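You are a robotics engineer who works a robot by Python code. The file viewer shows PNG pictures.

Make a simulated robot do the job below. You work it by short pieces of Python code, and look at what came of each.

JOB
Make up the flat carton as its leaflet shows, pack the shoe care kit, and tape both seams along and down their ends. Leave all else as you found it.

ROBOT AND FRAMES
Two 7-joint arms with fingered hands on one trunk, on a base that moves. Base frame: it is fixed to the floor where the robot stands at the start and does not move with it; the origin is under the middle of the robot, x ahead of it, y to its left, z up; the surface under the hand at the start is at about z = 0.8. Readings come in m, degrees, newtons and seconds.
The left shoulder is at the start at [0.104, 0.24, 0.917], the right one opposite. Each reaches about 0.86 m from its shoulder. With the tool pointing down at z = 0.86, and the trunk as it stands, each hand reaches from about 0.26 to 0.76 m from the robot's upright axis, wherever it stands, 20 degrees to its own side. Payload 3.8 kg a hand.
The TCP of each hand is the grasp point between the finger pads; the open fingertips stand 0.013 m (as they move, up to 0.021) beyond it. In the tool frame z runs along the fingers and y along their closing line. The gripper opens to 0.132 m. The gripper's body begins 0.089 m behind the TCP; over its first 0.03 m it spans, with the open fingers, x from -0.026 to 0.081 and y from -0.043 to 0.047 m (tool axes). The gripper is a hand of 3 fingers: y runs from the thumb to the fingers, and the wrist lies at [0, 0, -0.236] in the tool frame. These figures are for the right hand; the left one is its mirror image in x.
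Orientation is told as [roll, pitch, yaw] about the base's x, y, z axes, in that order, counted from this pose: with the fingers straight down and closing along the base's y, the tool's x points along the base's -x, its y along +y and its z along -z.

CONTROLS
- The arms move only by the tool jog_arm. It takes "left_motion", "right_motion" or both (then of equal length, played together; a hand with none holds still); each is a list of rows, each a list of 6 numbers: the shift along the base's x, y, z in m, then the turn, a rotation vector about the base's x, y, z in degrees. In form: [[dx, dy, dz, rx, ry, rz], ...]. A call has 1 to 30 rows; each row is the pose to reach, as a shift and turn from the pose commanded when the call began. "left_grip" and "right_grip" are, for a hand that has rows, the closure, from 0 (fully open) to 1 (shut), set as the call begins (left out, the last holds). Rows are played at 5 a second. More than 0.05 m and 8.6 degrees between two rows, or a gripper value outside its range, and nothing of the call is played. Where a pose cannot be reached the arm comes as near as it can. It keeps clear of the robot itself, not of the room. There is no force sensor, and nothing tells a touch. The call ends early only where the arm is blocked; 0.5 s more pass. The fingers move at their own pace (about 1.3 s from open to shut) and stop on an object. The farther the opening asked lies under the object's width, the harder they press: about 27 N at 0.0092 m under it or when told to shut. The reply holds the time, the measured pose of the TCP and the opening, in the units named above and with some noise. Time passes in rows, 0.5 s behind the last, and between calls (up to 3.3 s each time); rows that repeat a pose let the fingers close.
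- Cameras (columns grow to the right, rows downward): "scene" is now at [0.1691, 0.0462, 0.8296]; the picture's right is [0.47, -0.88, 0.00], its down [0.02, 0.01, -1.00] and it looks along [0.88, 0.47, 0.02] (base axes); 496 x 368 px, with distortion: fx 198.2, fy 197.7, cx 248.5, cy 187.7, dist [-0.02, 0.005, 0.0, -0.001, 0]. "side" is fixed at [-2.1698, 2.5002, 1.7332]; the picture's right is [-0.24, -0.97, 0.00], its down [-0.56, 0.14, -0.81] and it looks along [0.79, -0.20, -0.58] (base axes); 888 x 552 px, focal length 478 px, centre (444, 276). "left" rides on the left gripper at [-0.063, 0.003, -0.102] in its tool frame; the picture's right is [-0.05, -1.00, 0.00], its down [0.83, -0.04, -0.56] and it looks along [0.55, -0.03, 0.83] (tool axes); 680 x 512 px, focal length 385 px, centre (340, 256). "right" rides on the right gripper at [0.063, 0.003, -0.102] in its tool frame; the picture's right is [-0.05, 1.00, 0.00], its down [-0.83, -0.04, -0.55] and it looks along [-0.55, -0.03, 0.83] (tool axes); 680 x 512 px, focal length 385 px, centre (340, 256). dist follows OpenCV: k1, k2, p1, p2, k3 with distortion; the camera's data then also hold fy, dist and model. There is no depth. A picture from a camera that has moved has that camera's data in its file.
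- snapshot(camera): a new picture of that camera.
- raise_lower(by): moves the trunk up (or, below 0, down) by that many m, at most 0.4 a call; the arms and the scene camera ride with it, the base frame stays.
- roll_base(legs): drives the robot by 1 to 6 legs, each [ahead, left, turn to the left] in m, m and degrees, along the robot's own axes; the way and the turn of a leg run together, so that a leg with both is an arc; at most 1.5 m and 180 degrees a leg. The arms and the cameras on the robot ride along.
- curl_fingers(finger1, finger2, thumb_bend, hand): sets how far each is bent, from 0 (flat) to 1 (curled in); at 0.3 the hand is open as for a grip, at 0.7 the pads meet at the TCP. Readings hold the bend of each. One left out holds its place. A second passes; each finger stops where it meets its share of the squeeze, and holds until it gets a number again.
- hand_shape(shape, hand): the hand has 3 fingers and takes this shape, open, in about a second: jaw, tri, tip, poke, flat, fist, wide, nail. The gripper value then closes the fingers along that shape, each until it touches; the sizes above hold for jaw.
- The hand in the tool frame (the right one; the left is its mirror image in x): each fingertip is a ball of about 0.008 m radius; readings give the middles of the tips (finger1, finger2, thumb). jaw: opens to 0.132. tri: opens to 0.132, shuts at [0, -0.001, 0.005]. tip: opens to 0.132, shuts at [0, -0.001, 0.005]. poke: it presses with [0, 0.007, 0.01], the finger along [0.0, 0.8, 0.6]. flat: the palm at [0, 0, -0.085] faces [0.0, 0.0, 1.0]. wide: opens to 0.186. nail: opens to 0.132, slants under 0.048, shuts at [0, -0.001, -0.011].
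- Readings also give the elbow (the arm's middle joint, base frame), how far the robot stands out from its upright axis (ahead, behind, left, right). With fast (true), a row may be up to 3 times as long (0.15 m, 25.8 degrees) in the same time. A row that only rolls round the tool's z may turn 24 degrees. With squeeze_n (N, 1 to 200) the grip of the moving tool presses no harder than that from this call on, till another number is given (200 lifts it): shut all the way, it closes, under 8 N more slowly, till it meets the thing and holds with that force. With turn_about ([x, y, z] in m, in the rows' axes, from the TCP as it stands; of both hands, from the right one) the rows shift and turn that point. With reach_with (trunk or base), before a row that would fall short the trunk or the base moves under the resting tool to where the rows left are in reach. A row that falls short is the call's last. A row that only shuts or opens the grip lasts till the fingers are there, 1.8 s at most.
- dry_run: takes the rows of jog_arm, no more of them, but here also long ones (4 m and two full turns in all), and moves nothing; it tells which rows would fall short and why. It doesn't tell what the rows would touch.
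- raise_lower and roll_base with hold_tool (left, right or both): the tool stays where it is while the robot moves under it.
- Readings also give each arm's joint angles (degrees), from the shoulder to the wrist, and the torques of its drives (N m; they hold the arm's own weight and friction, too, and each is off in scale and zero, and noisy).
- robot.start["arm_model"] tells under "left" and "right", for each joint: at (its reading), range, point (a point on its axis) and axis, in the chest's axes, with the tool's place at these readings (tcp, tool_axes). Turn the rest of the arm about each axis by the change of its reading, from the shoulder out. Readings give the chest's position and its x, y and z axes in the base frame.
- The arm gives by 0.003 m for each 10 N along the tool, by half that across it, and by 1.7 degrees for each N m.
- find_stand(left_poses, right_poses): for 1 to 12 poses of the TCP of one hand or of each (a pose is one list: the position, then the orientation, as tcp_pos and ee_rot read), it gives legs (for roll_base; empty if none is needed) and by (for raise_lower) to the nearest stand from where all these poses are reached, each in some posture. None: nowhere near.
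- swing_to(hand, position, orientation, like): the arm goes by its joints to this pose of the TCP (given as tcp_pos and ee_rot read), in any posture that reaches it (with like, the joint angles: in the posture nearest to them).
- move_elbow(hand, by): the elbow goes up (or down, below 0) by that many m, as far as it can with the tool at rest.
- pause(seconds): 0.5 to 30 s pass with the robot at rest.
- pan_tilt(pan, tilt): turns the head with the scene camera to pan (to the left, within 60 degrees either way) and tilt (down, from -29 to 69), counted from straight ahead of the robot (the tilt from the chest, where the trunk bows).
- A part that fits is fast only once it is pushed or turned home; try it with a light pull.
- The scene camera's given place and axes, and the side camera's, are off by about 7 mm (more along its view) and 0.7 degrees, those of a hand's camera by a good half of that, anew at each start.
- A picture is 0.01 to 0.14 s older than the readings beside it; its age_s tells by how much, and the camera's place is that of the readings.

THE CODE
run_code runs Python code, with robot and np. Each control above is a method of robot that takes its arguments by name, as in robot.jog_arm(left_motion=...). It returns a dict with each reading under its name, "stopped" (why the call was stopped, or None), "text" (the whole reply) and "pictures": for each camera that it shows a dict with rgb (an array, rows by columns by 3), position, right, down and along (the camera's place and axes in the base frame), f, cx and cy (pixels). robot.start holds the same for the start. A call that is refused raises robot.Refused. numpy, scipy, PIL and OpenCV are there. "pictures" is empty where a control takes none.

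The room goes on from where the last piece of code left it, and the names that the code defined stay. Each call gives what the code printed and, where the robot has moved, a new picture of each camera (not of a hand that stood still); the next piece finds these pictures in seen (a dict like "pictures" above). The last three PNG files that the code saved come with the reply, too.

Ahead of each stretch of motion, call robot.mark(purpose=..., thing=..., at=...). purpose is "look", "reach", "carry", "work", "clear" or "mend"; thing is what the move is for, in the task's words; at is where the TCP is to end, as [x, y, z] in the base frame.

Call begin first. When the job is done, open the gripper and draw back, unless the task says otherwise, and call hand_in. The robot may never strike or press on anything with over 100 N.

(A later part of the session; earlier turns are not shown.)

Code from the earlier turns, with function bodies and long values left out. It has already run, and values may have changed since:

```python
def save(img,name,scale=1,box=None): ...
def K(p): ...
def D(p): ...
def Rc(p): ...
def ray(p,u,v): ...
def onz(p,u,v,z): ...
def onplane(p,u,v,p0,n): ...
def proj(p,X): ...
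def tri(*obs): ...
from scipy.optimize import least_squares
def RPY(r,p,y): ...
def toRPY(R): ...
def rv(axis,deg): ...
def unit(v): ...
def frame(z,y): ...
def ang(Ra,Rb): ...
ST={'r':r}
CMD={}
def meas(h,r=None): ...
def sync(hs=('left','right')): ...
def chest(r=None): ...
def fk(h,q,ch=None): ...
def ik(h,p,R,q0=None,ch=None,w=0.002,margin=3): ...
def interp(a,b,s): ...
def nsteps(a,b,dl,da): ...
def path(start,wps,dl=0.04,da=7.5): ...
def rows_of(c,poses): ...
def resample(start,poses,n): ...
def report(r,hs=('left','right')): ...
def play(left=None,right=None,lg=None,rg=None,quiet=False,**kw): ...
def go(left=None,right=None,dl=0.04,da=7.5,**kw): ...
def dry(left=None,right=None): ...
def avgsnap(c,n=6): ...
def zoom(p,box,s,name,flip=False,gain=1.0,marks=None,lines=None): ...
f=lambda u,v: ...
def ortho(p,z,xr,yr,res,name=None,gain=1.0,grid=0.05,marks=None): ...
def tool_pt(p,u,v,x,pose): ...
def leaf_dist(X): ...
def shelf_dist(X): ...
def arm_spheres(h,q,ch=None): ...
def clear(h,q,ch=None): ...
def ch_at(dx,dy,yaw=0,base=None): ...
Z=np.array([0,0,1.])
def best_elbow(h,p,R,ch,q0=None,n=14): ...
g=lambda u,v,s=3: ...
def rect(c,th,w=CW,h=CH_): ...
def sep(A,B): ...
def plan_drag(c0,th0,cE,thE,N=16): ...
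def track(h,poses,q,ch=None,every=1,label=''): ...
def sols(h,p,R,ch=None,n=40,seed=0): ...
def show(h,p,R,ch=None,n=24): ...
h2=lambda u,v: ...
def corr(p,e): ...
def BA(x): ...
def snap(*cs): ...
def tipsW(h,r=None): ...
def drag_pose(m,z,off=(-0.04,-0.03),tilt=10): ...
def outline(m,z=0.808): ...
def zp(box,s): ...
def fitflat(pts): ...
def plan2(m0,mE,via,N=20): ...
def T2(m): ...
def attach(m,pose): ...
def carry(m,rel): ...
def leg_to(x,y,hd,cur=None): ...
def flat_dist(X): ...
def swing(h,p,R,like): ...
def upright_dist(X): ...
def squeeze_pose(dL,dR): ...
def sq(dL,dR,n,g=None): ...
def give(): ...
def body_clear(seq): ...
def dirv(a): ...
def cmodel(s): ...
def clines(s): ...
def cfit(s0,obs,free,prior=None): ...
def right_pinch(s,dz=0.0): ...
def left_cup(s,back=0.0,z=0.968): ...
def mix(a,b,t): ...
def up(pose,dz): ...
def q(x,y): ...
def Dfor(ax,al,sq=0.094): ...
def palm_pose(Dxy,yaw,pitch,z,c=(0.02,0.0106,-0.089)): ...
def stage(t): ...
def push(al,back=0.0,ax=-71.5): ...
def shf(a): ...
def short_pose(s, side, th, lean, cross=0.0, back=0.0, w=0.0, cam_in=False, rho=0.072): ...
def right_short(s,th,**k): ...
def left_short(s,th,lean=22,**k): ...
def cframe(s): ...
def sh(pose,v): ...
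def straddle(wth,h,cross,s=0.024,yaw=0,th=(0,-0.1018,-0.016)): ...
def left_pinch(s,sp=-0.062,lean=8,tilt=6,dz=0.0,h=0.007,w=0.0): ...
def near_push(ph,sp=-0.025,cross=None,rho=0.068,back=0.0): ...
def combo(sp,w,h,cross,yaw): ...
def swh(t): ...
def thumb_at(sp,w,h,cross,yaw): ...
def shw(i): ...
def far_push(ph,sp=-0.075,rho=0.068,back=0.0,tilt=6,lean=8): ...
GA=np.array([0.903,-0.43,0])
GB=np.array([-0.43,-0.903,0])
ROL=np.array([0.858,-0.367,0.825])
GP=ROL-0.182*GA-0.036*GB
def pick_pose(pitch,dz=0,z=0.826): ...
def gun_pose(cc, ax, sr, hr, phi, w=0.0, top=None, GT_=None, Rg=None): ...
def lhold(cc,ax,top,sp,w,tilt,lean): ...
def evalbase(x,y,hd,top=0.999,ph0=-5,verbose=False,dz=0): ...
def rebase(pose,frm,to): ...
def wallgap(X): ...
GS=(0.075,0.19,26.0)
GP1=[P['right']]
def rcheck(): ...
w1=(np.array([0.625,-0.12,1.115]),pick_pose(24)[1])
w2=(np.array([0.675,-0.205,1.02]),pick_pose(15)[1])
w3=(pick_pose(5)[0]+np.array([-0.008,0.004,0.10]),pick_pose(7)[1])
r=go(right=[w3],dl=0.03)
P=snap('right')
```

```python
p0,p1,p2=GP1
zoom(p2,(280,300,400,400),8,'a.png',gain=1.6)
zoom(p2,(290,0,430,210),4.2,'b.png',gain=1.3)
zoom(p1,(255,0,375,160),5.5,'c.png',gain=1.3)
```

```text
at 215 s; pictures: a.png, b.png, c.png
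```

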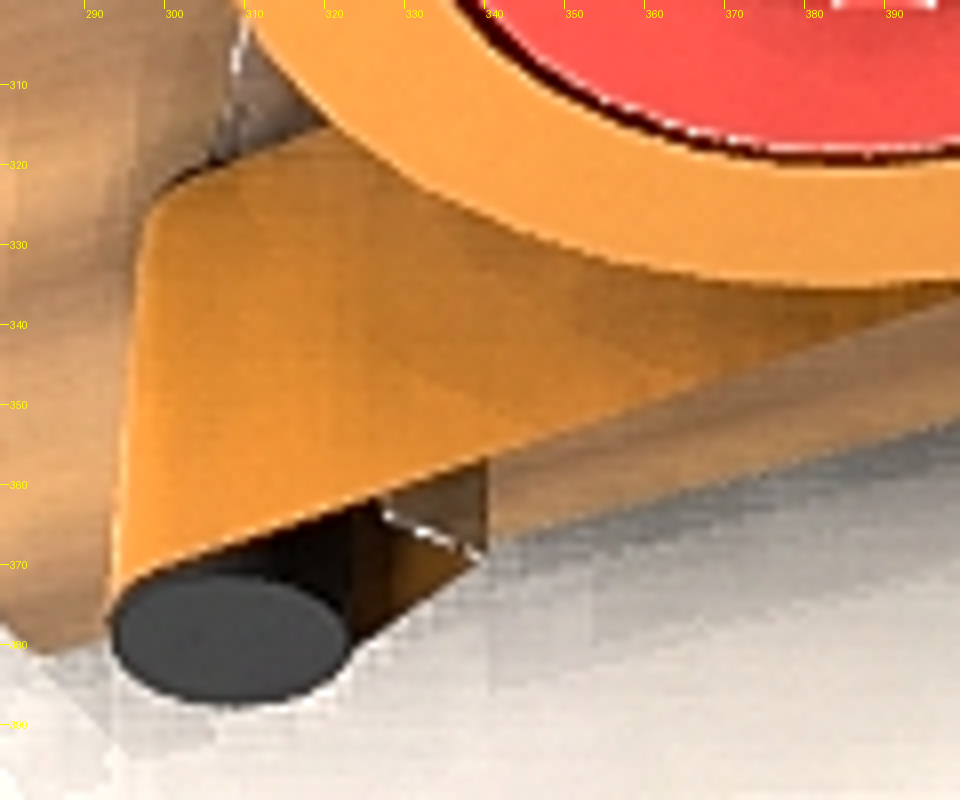

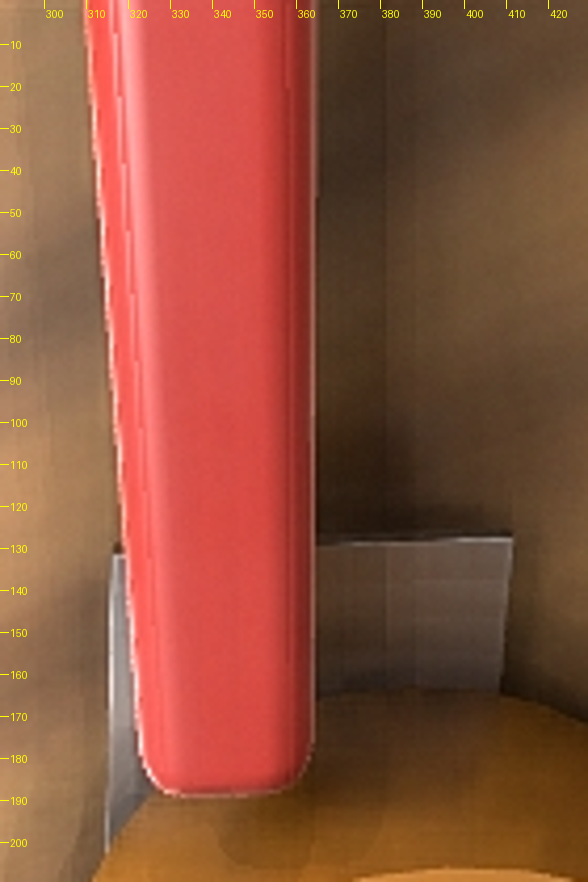

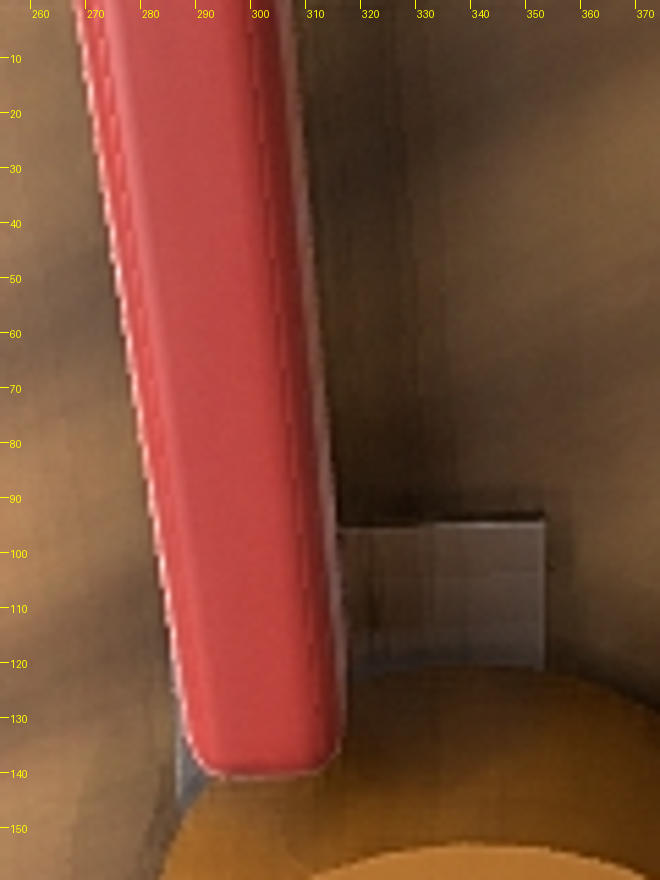

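```python
def T2(a,b):
    X=tri((p1,*a),(p2,*b)); X=X[0] if isinstance(X,tuple) else X; return X
pts=dict(hub=T2((340.5,208.3),(391.5,283.5)),roller=T2((288.3,283.3),(308.3,379.3)),hfront=T2((302.8,140.3),(344,188.5)),plate=T2((353.3,94.5),(411.3,127.7)),blade=T2((311.3,275),(340,369.7)))
for k,X in pts.items(): print(k,X.round(4),'a,b',np.round([(X-ROL)@GA,(X-ROL)@GB],4))
for z in (0.835,0.84,0.845,0.85):
    L=[onz(p2,*uv,z) for uv in ((323,175),(310,0),(364,175),(365,0))]+[onz(p1,*uv,z) for uv in ((287.5,128),(267.5,0),(317.3,128),(307.3,0))]
    print(z,[tuple(np.round([(X-ROL)@GA,(X-ROL)@GB],4)) for X in L])
print('plate left',[(np.round([(X-ROL)@GA,(X-ROL)@GB],4)) for X in (onz(p2,316.5,132,0.802),onz(p2,411.3,127.7,0.802),onz(p2,308,318,0.802))])
print('roller r',np.linalg.norm(onz(p2,293.3,379,pts['roller'][2])-onz(p2,323.2,379.5,pts['roller'][2]))/2)
# tape lower edge at the roller
for z in (0.802,0.806,0.81): X=onz(p2,298,326,z); print(z,np.round([(X-pts['roller'])@GA,(X-pts['roller'])@GB],4))
```

```text
hub [ 0.8002 -0.2678  0.8538] a,b [-0.0949 -0.0647]
roller [ 0.8773 -0.3753  0.846 ] a,b [ 0.0209 -0.0008]
hfront [ 0.7305 -0.2633  0.8475] a,b [-0.1597 -0.0388]
plate [ 0.7362 -0.2215  0.8055] a,b [-0.1726 -0.079 ]
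blade [ 0.8755 -0.3442  0.8475] a,b [ 0.006  -0.0281]
0.835 [(np.float64(-0.162), np.float64(-0.0276)), (np.float64(-0.2415), np.float64(-0.0286)), (np.float64(-0.1608), np.float64(-0.0497)), (np.float64(-0.2403), np.float64(-0.0509)), (np.float64(-0.1627), np.float64(-0.0269)), (np.float64(-0.2485), np.float64(-0.0278)), (np.float64(-0.1613), np.float64(-0.0499)), (np.float64(-0.2472), np.float64(-0.0519))]
0.84 [(np.float64(-0.1647), np.float64(-0.028)), (np.float64(-0.2421), np.float64(-0.0289)), (np.float64(-0.1636), np.float64(-0.0495)), (np.float64(-0.241), np.float64(-0.0506)), (np.float64(-0.1656), np.float64(-0.0277)), (np.float64(-0.2499), np.float64(-0.0286)), (np.float64(-0.1642), np.float64(-0.0503)), (np.float64(-0.2486), np.float64(-0.0523))]
0.845 [(np.float64(-0.1675), np.float64(-0.0283)), (np.float64(-0.2427), np.float64(-0.0293)), (np.float64(-0.1663), np.float64(-0.0493)), (np.float64(-0.2416), np.float64(-0.0504)), (np.float64(-0.1685), np.float64(-0.0285)), (np.float64(-0.2512), np.float64(-0.0294)), (np.float64(-0.1672), np.float64(-0.0507)), (np.float64(-0.25), np.float64(-0.0526))]
0.85 [(np.float64(-0.1702), np.float64(-0.0287)), (np.float64(-0.2433), np.float64(-0.0296)), (np.float64(-0.1691), np.float64(-0.049)), (np.float64(-0.2423), np.float64(-0.0501)), (np.float64(-0.1714), np.float64(-0.0293)), (np.float64(-0.2526), np.float64(-0.0302)), (np.float64(-0.1701), np.float64(-0.0511)), (np.float64(-0.2513), np.float64(-0.053))]
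plate left [array([-0.1722, -0.0237]), array([-0.1718, -0.0793]), array([-0.0051, -0.0012])]
roller r 0.012391992063051539
0.802 [-0.0157  0.0097]
0.806 [-0.0206  0.0088]
0.81 [-0.0255  0.0079]
at 215 s; pictures: none, as the robot has not moved
```

```python
GP=ROL-0.183*GA-0.0393*GB
GAh=unit(GA+0.012*GB); GBh=np.cross(GAh,Z); print(GBh)
def pick_pose(pitch,dz=0,z=0.830):
    zt=-Z*np.cos(np.radians(pitch))+GAh*np.sin(np.radians(pitch)); p=GP.copy(); p[2]=z+dz; return p,frame(zt,-GBh)
PICK=pick_pose(5)
r=go(right=[pick_pose(5,0.045),PICK],dl=0.022); rcheck()
P=snap('right'); GP1.append(P['right'])
zoom(P['right'],(0,0,680,512),1.4,'c.png',gain=1.3,marks=[meas('right')[0]])
```

```text
[-0.4407 -0.8976  0.    ]
right tcp [ 0.7113 -0.2533  0.8319] rpy [-0.2, -4.9, -26.0] err mm [ 1.7 -0.5  1.9] deg 0.3 w 0.0708 
   q [77.9, 91.7, -112.4, 65.1, 122.5, -50.4, -60.5] elb [0.4416, -0.2272, 1.2245] tq [7.91, 8.56, 3.82, -2.9, -0.13, 0.17, -0.01]
t 216.6 stopped None {} chest [0.0663, 0.1909, 1.1767] base [0.0792, 0.1938, 25.5]
clear {'leaf': 0.049, 'shelf': 0.193, 'table': 0.083} elbow wall gap 0.191
at 217 s; pictures: scene, right, side, c.png
```

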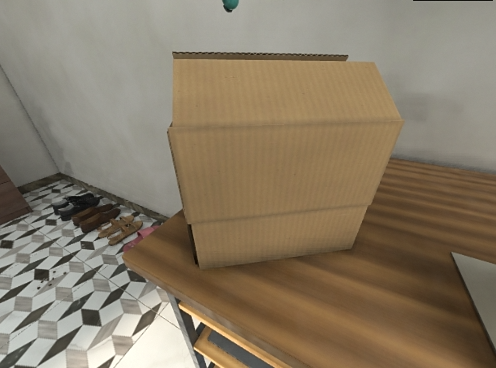

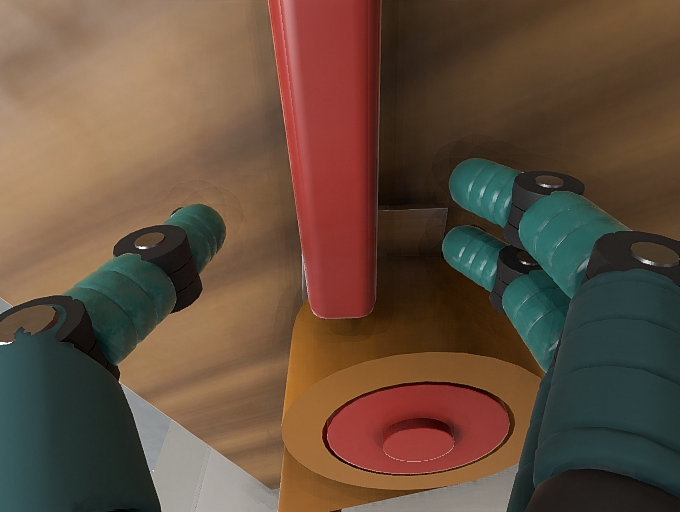

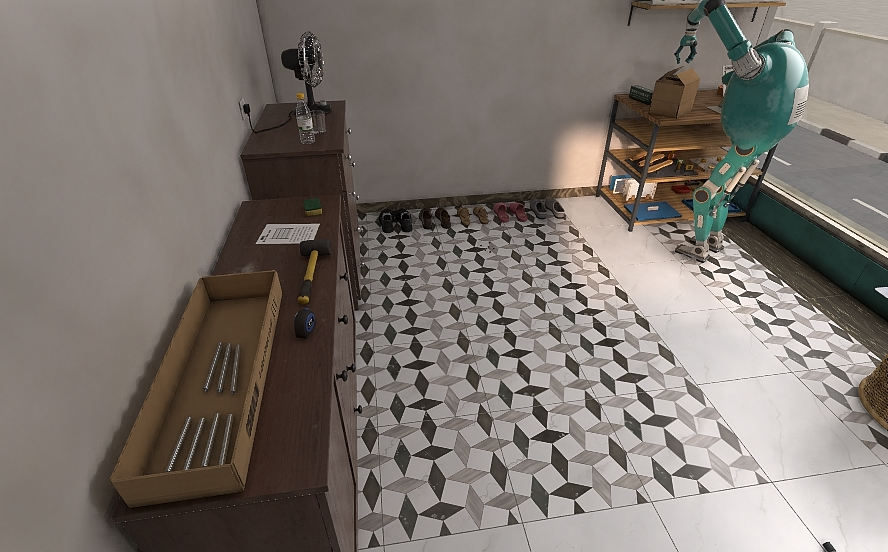

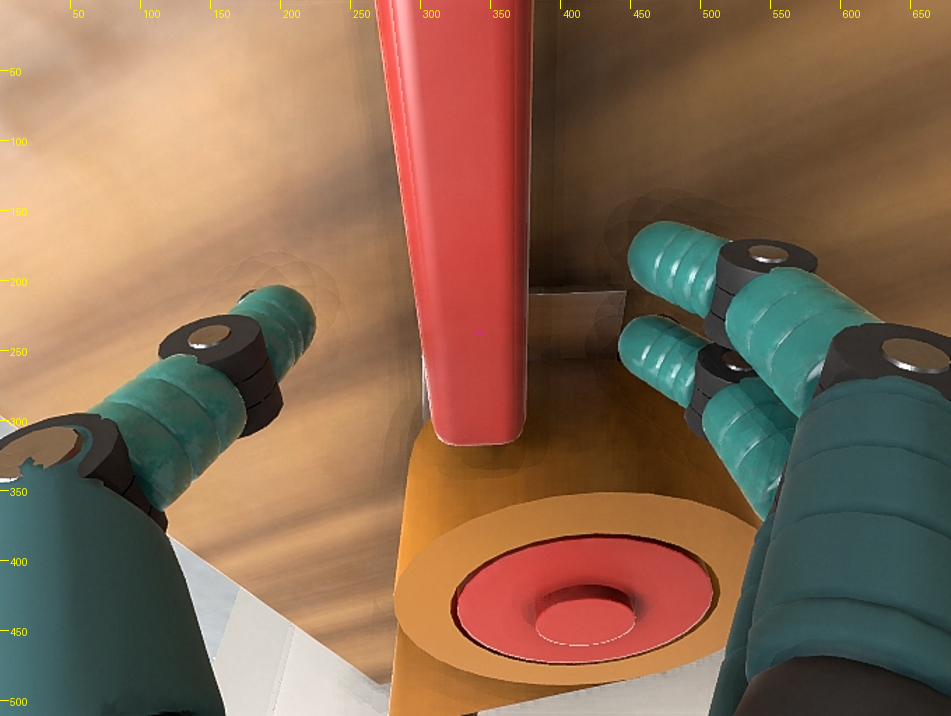

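```python
p3=GP1[3]
def T3(*o):
    X=tri(*o); return X[0] if isinstance(X,tuple) else X
hub=T3((p1,340.5,208.3),(p2,391.5,283.5),(p3,418,443)); hf=T3((p1,302.8,140.3),(p2,344,188.5),(p3,342.5,317)); pc=T3((p1,353.3,94.5),(p2,411.3,127.7),(p3,447,208.5))
for k,X in (('hub',hub),('hfront',hf),('plate',pc)): print(k,X.round(4),np.round([(X-ROL)@GA,(X-ROL)@GB],4))
r=play(right=[PICK],rg=1,squeeze_n=200); print(r['right_fingertips'],r['right_bend'])
tq0=np.array(r['right_joint torques']); PICKM=meas('right')
pa=snap('right')['right']
robot.mark(purpose='carry',thing='tape gun',at=[float(x) for x in PICK[0]+Z*0.04])
r=go(right=[up(PICK,0.012),up(PICK,0.04)],dl=0.014); print(r['right_fingertips'],np.array(r['right_joint torques'])-tq0)
pb=snap('right')['right']
save(pa,'a.png',1.3); save(pb,'b.png',1.3)
```

```text
hub [ 0.7975 -0.2666  0.8569] [-0.0978 -0.0646]
hfront [ 0.7329 -0.2648  0.8428] [-0.157  -0.0385]
plate [ 0.7369 -0.2217  0.804 ] [-0.1719 -0.0791]
right tcp [ 0.7109 -0.2534  0.8314] rpy [-0.1, -4.9, -26.0] err mm [ 1.2 -0.6  1.4] deg 0.2 w 0.0184 
   q [77.8, 91.7, -112.4, 65.1, 122.5, -50.3, -60.6] elb [0.4416, -0.2272, 1.2245] tq [8.45, 9.07, 4.2, -3.55, -0.08, 0.03, 0.01]
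t 219.3 stopped None {} chest [0.0662, 0.1908, 1.1767] base [0.0792, 0.1938, 25.5]
[[0.0123, 0.0157, 0.0054], [-0.0121, 0.0165, 0.0048], [0.0, -0.0153, 0.0031]] [0.65, 0.65, 0.65]
right tcp [ 0.7108 -0.2534  0.8707] rpy [-0.1, -4.6, -26.4] err mm [ 1.1 -0.6  0.7] deg 0.5 w 0.0181 
   q [82.4, 95.6, -110.6, 67.9, 118.5, -56.0, -58.1] elb [0.4235, -0.2335, 1.2398] tq [8.95, 8.56, 5.63, -3.73, -0.01, 0.47, 0.13]
t 220.4 stopped None {} chest [0.0664, 0.1907, 1.1767] base [0.0791, 0.1938, 25.5]
[[0.0123, 0.0157, 0.0054], [-0.0123, 0.0173, 0.0052], [0.0, -0.0153, 0.0031]] [ 0.5  -0.51  1.43 -0.18  0.07  0.44  0.12]
at 220 s; pictures: scene, right, side, a.png, b.png
```

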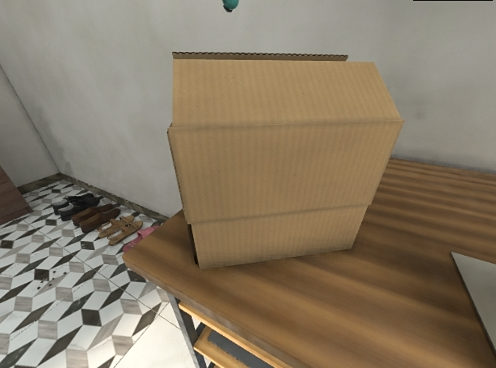

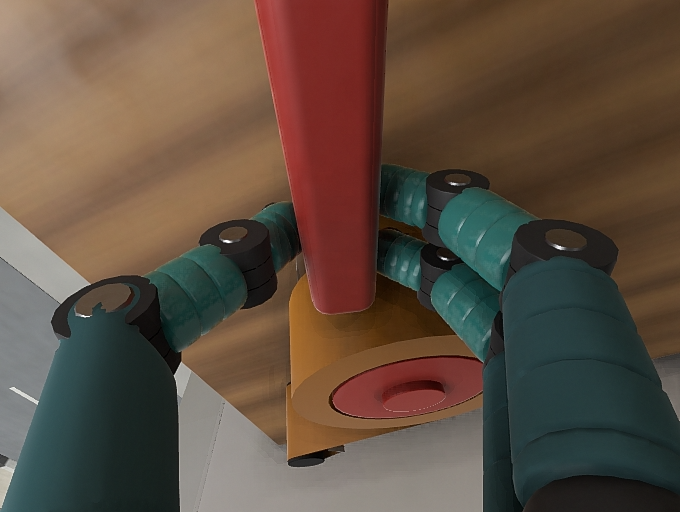

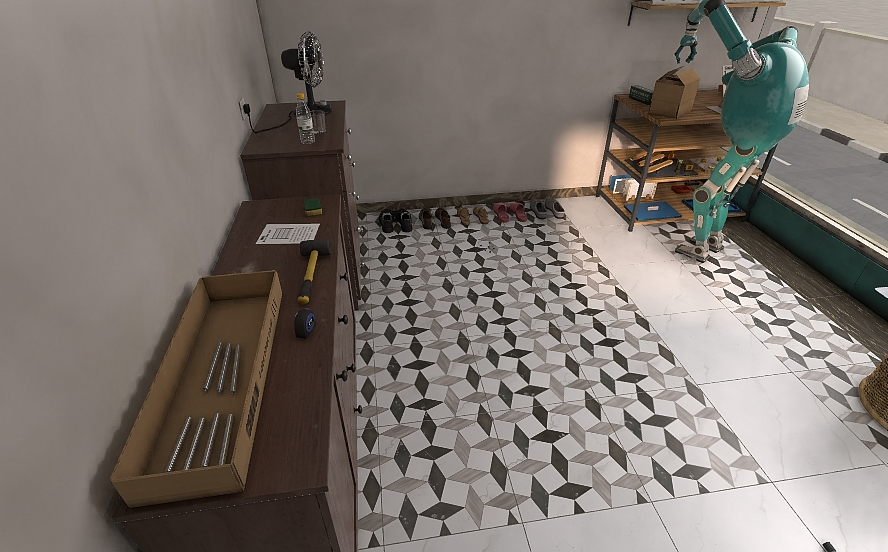

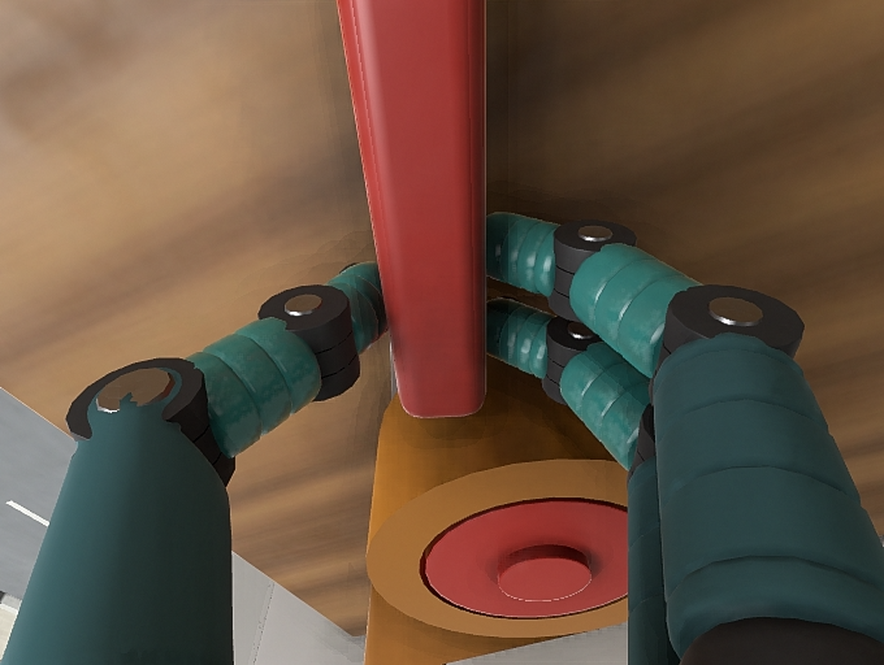

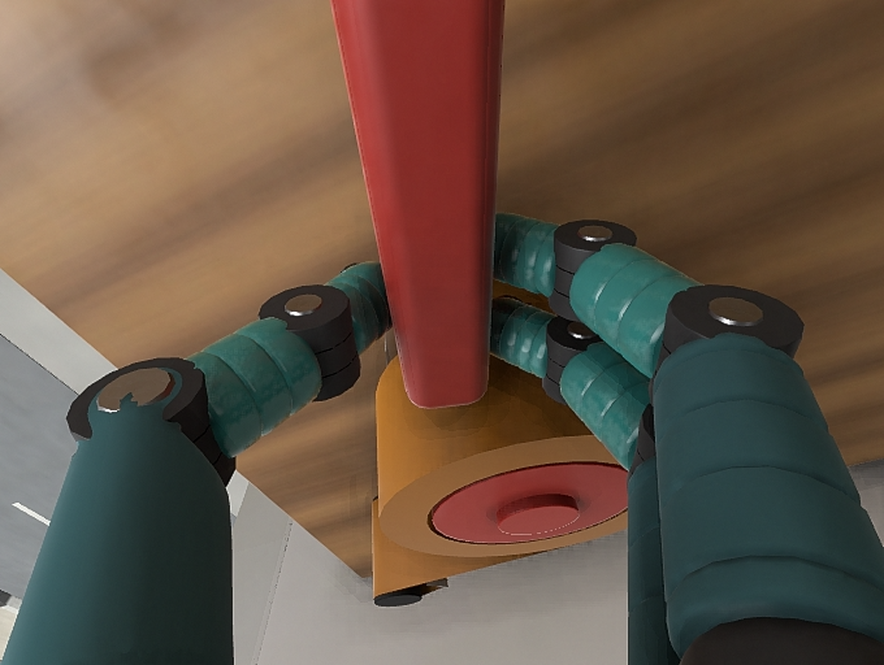

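```python
rol_top=T3((p1,288.3,283.3),(p2,308.3,379.3),(pb,306,462)) # only a check; pb has moved
# gun model in its own frame (a,b,u): origin roller axis at the tape's mid-plane, u up when lying
print([ (z,np.round([(onz(pp,*uv,z)-ROL)@GA,(onz(pp,*uv,z)-ROL)@GB],4)) for z in (0.848,0.852,0.856) for pp,uv in ((p1,(288.3,283.3)),(p2,(308.3,379.3)))])
zoom(p0,(200,170,300,270),8,'a.png',gain=1.6)
zoom(pb,(270,290,470,480),4.5,'b.png',gain=1.5)
```

```text
[(0.848, array([ 0.0186, -0.001 ])), (0.848, array([ 0.0174, -0.0016])), (0.852, array([ 0.0133, -0.0021])), (0.852, array([ 0.0109, -0.0025])), (0.856, array([ 0.0081, -0.0031])), (0.856, array([ 0.0044, -0.0034]))]
at 220 s; pictures: a.png, b.png
```

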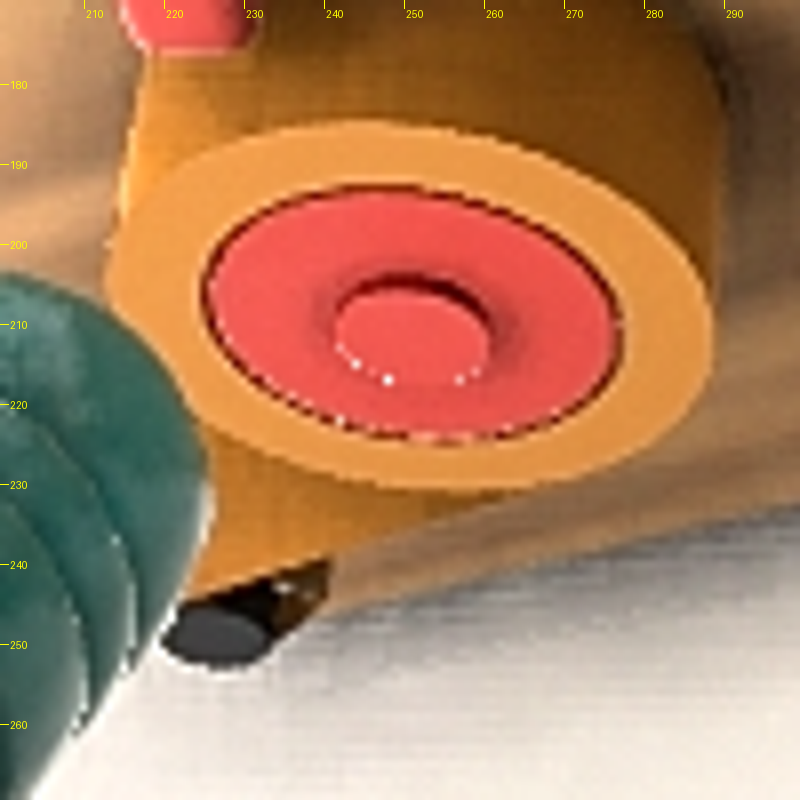

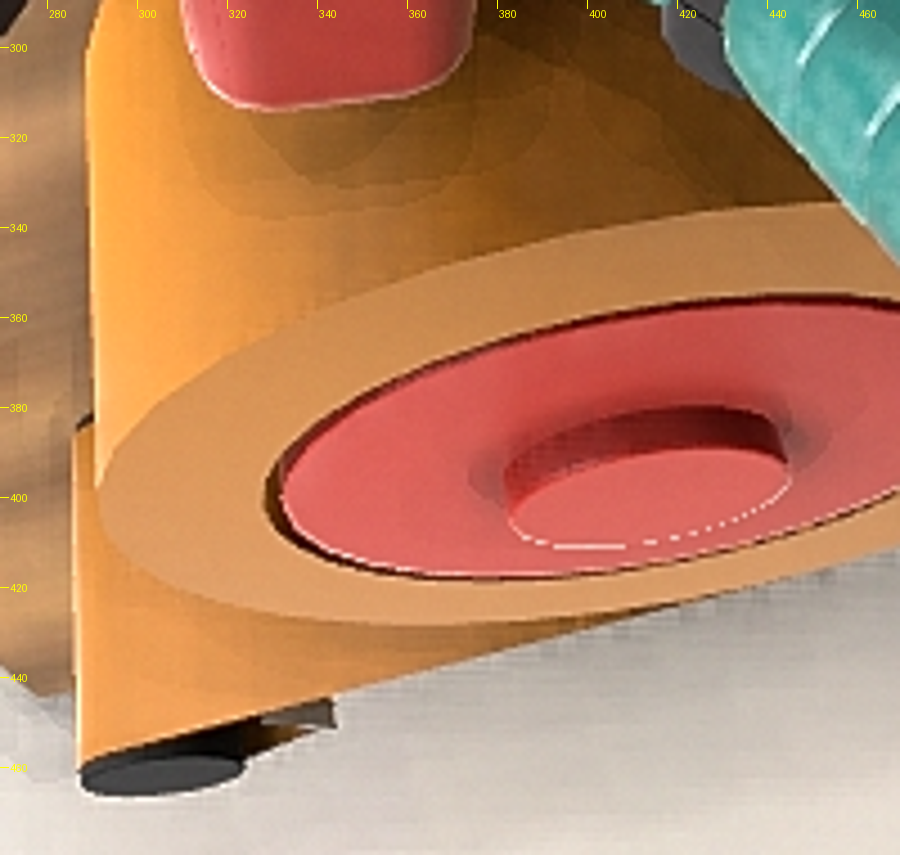

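```python
import inspect
P=snap()
save(P['right'],'r.png',1.5); save(P['scene'],'s.png',2); save(P['side'],'d.png',3,box=(380,120,760,380))
print({k:v for k,v in ST['r'].items() if k not in('pictures','text')})
```

```text
{'stopped': None, 'time_s': 220.4, 'left_tcp_pos': [0.5101, 0.3745, 1.1128], 'left_ee_rot': [5.9, 8.2, 172.0], 'left_gripper_width': 0.0381, 'left_shape': 'jaw', 'left_bend': [0.59, 0.59, 0.58], 'left_fingertips': [[-0.0127, 0.0272, 0.0054], [0.012, 0.0265, 0.0052], [-0.0003, -0.0283, 0.0035]], 'left_joint angles': [144.3, 33.8, -122.9, 83.6, -30.5, 59.7, 105.4], 'left_joint torques': [18.49, 3.19, 5.27, -5.61, -0.02, -0.25, 0.09], 'left_elbow': [0.2174, 0.512, 1.4272], 'right_tcp_pos': [0.7108, -0.2534, 0.8707], 'right_ee_rot': [-0.1, -4.6, -26.4], 'right_gripper_width': 0.0181, 'right_shape': 'wide', 'right_bend': [0.65, 0.65, 0.65], 'right_fingertips': [[0.0123, 0.0157, 0.0054], [-0.0123, 0.0173, 0.0052], [0.0, -0.0153, 0.0031]], 'right_joint angles': [82.4, 95.6, -110.6, 67.9, 118.5, -56.0, -58.1], 'right_joint torques': [8.95, 8.56, 5.63, -3.73, -0.01, 0.47, 0.13], 'right_elbow': [0.4235, -0.2335, 1.2398], "right joints allow a turn about the tool's z of": [230.0, -110.0], 'trunk travel left (down, up)': [-0.475, 0.006], 'robot x, y, heading': [0.0791, 0.1938, 25.5], 'stands out': [0.516, 0.28, 0.301, 0.721], 'chest position': [0.0664, 0.1907, 1.1767], 'chest axes': [[0.8911, 0.425, -0.1592], [-0.4304, 0.9026, 0.0003], [0.1438, 0.0683, 0.9873]], 'head pan, tilt': [-3.0, 32.0]}
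at 220 s; pictures: r.png, s.png, d.png
```

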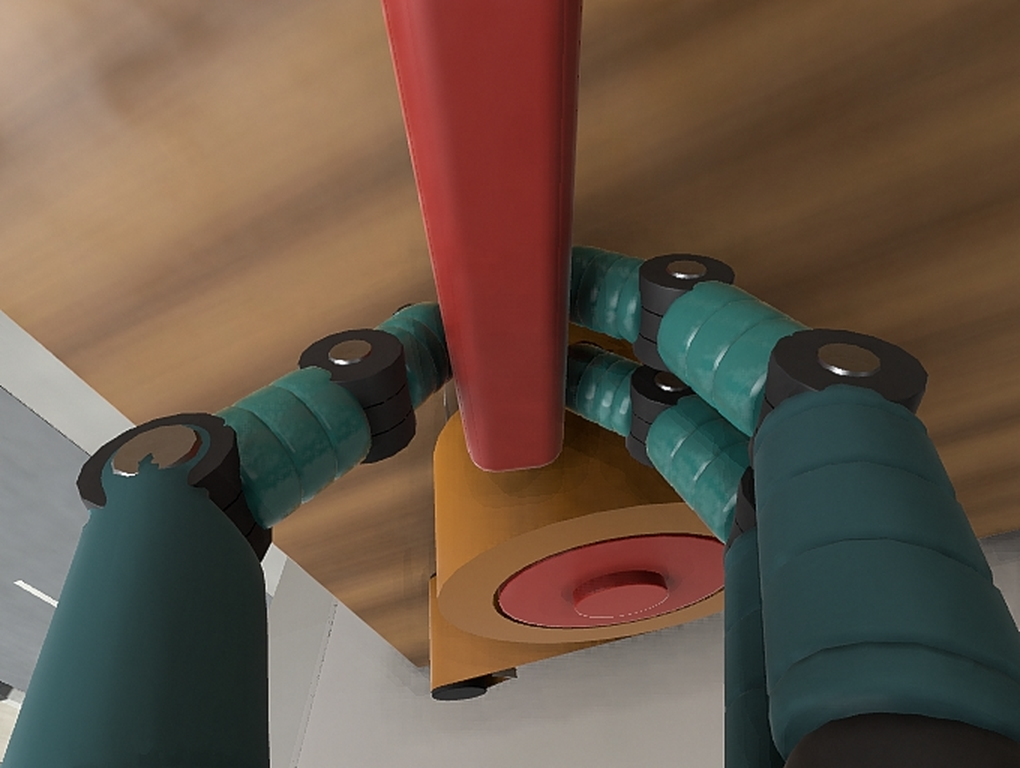

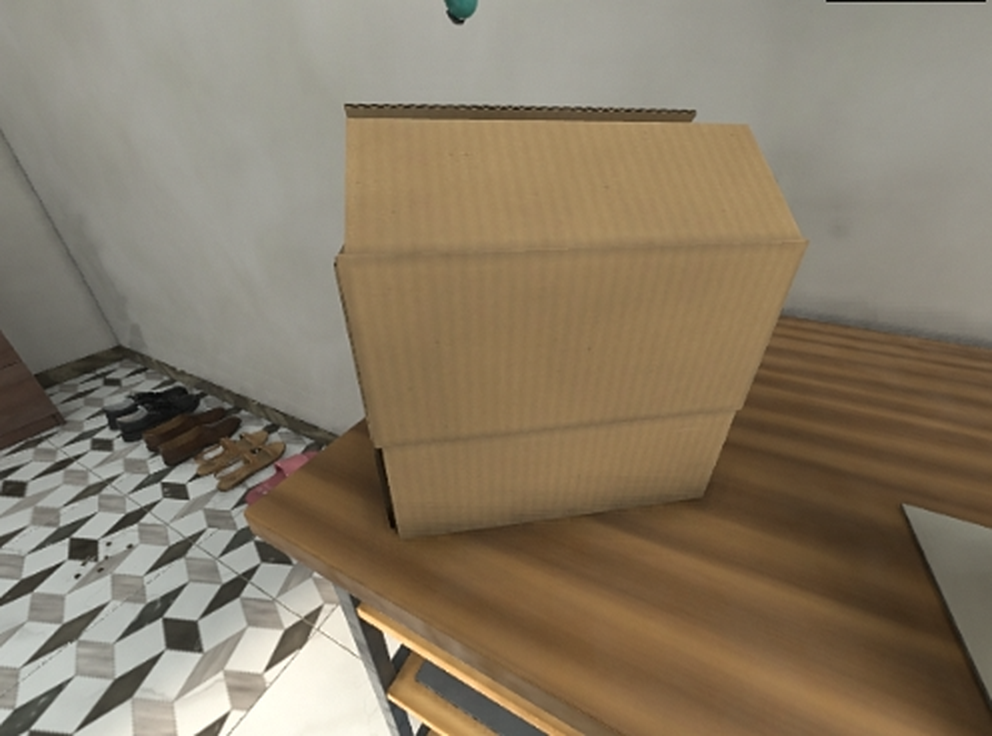

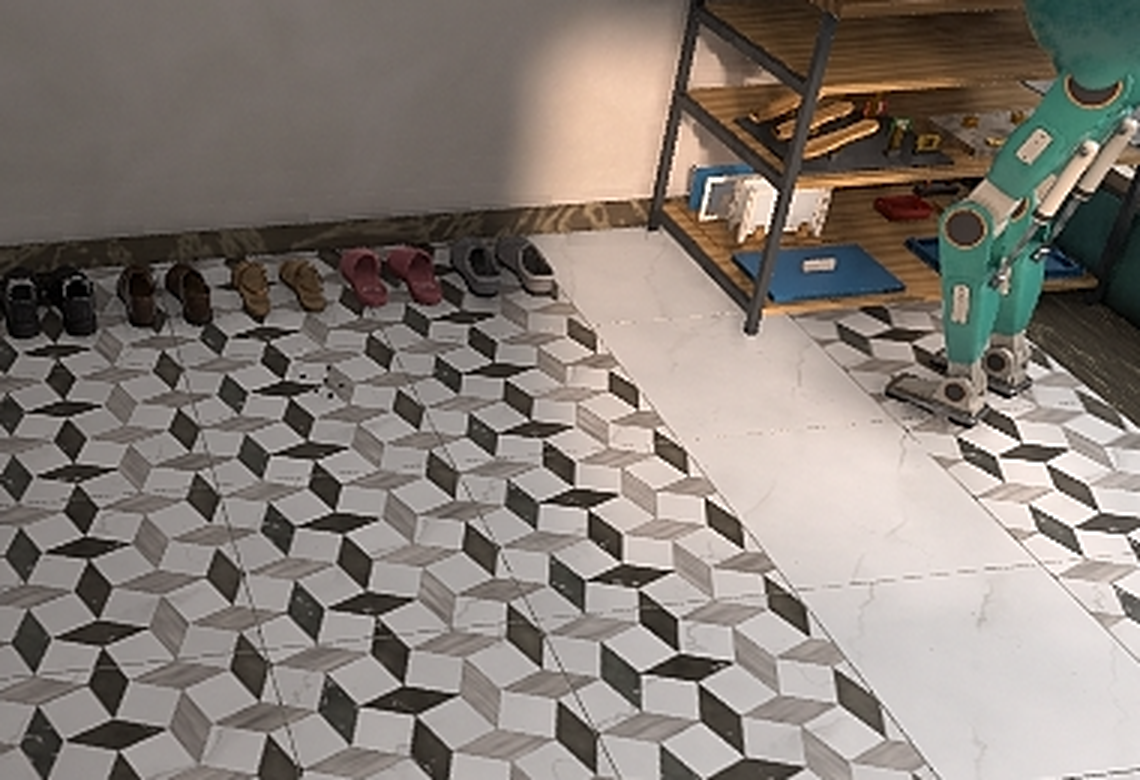

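```python
save(GP1[0],'a.png',1.6); save(GP1[2],'b.png',1.6); save(P['side'],'d.png',4,box=(520,0,820,200))
```

```text
at 220 s; pictures: a.png, b.png, d.png
```

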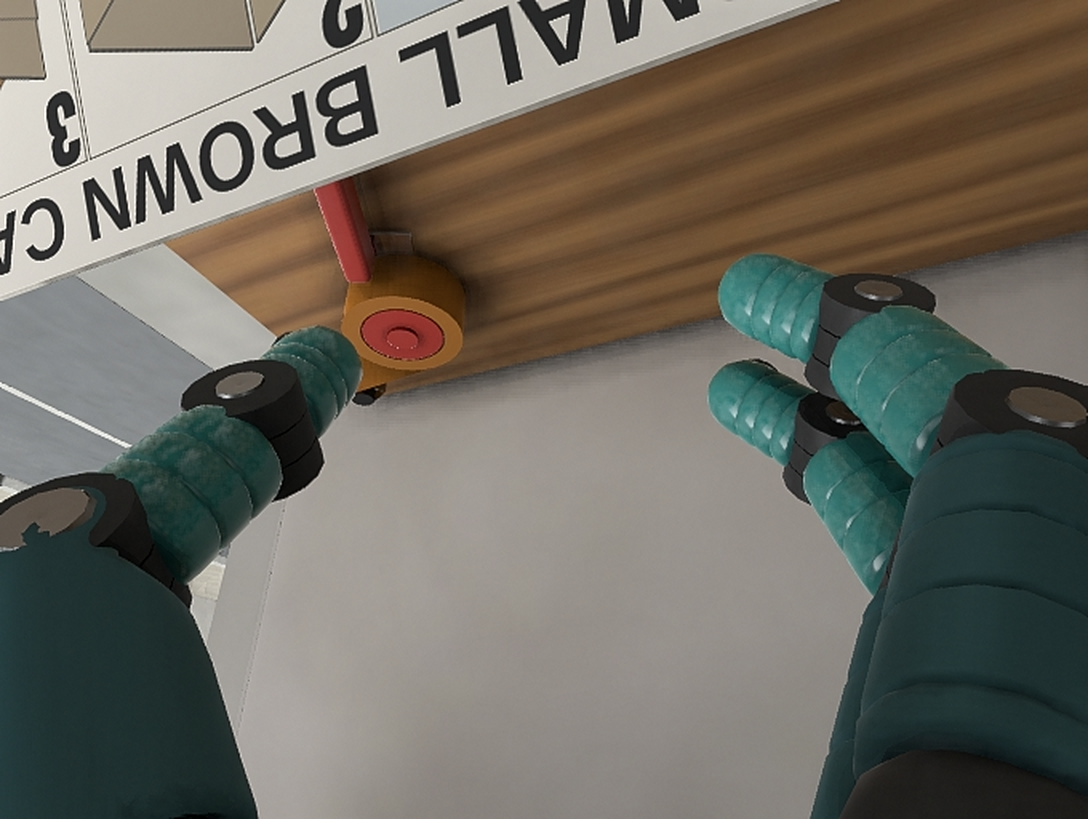

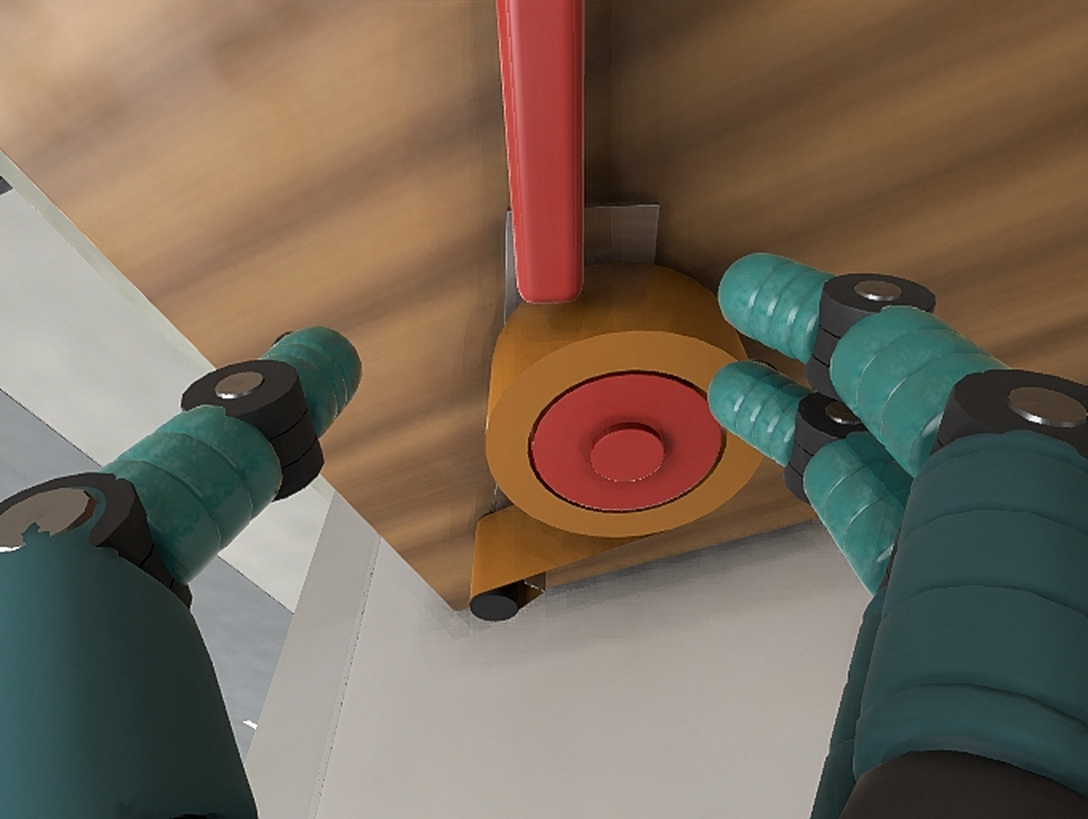

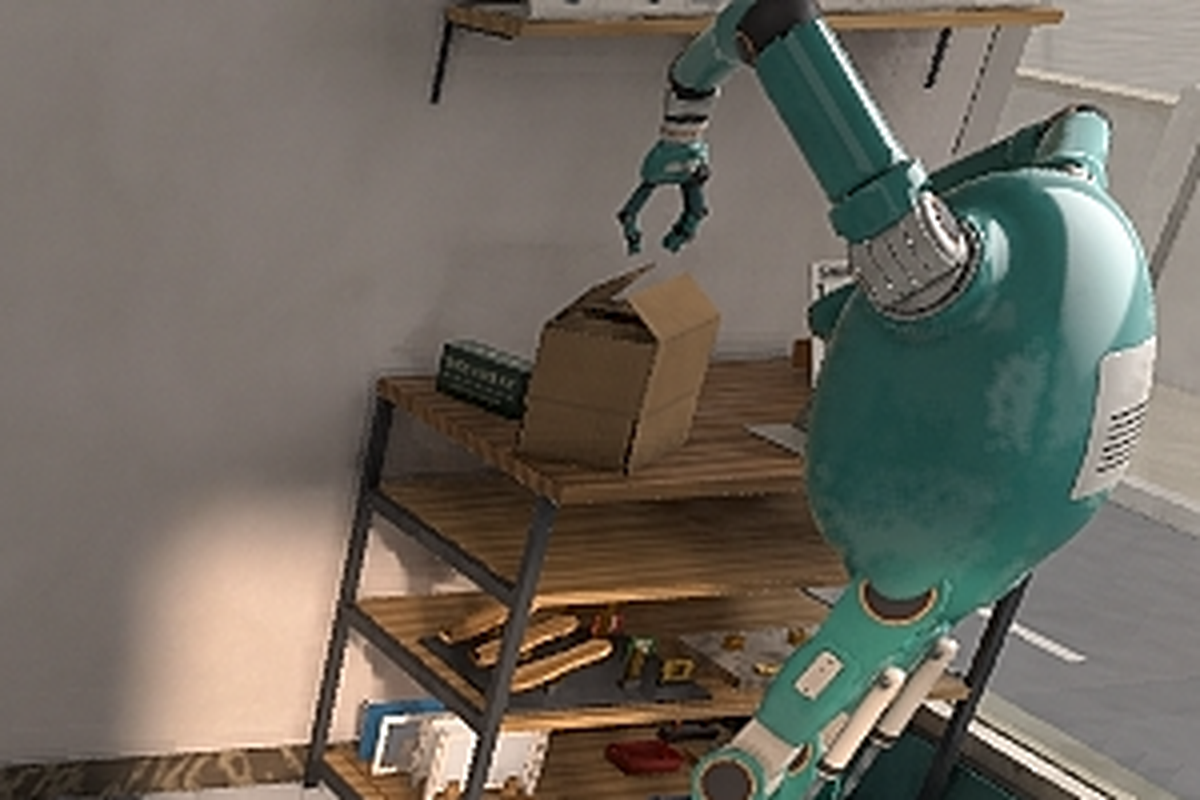

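```python
GM=dict(hub=np.array([0.085,-0.026,0.029]),rol=np.array([0.193,0.037,0.025]),bld=np.array([0.176,0.012,0.025]),hf=np.array([0.026,0,0.015]))
def inhand(d,psi=0,tw=0,t=(0,0,0.002)):
    # gun axes (u to nose, v=b, n open side) in the tool frame
    U=np.array([[-1,0,0],[0,-1,0],[0,0,-1.]]).T
    return np.array(t,float),rv([0,1,0],d)@rv([0,0,1],psi)@rv([1,0,0],tw)@U
print(inhand(20)[1].round(2), np.linalg.det(inhand(20)[1]))
def gunW(pose,ih,X):
    p,R=pose; return p+(ih[0]+np.atleast_2d(X)@ih[1].T)@R.T
def gfit(pic,pose,obs,x0=(10,0,0,0,0,0.002),sg=(50,5,5,0.004,0.002,0.004)):
    x0=np.array(x0,float); sg=np.array(sg,float)
    def F(z):
        x=x0+z*sg; ih=inhand(x[0],x[1],x[2],x[3:])
        return np.r_[np.concatenate([proj(pic,gunW(pose,ih,GM[k]))-np.array(uv) for k,uv in obs.items()]),z]
    o=least_squares(F,np.zeros(6)); x=x0+o.x*sg; print(np.round(x,4),'res',np.round(o.fun[:-6],1)); return x
pr=P['right']
x=gfit(pr,meas('right'),dict(hub=(413.5,400),rol=(305.5,461.3),hf=(343,312),bld=(344,451)))
ih=inhand(x[0],x[1],x[2],x[3:])
print(gunW(meas('right'),ih,[[0.193,0.037,-0.028],[0.085,-0.026,-0.028]]))
zoom(pa if isinstance(pa,dict) and 'rgb' in pa else pa['right'],(250,280,520,500),4,'a.png',gain=1.3); zoom(pr,(250,280,520,500),4,'b.png',gain=1.3)
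```

```text
[[-0.94  0.   -0.34]
 [ 0.   -1.    0.  ]
 [ 0.34  0.   -0.94]] -0.9999999999999998
[16.6987 -1.6074  5.0738  0.0004 -0.0009  0.0034] res [ 0.3  0.4  1.4  0.3  0.  -0.2 -1.7 -0.4]
[[ 0.8605 -0.3667  0.8026]
 [ 0.7899 -0.265   0.82  ]]
at 220 s; pictures: a.png, b.png
```

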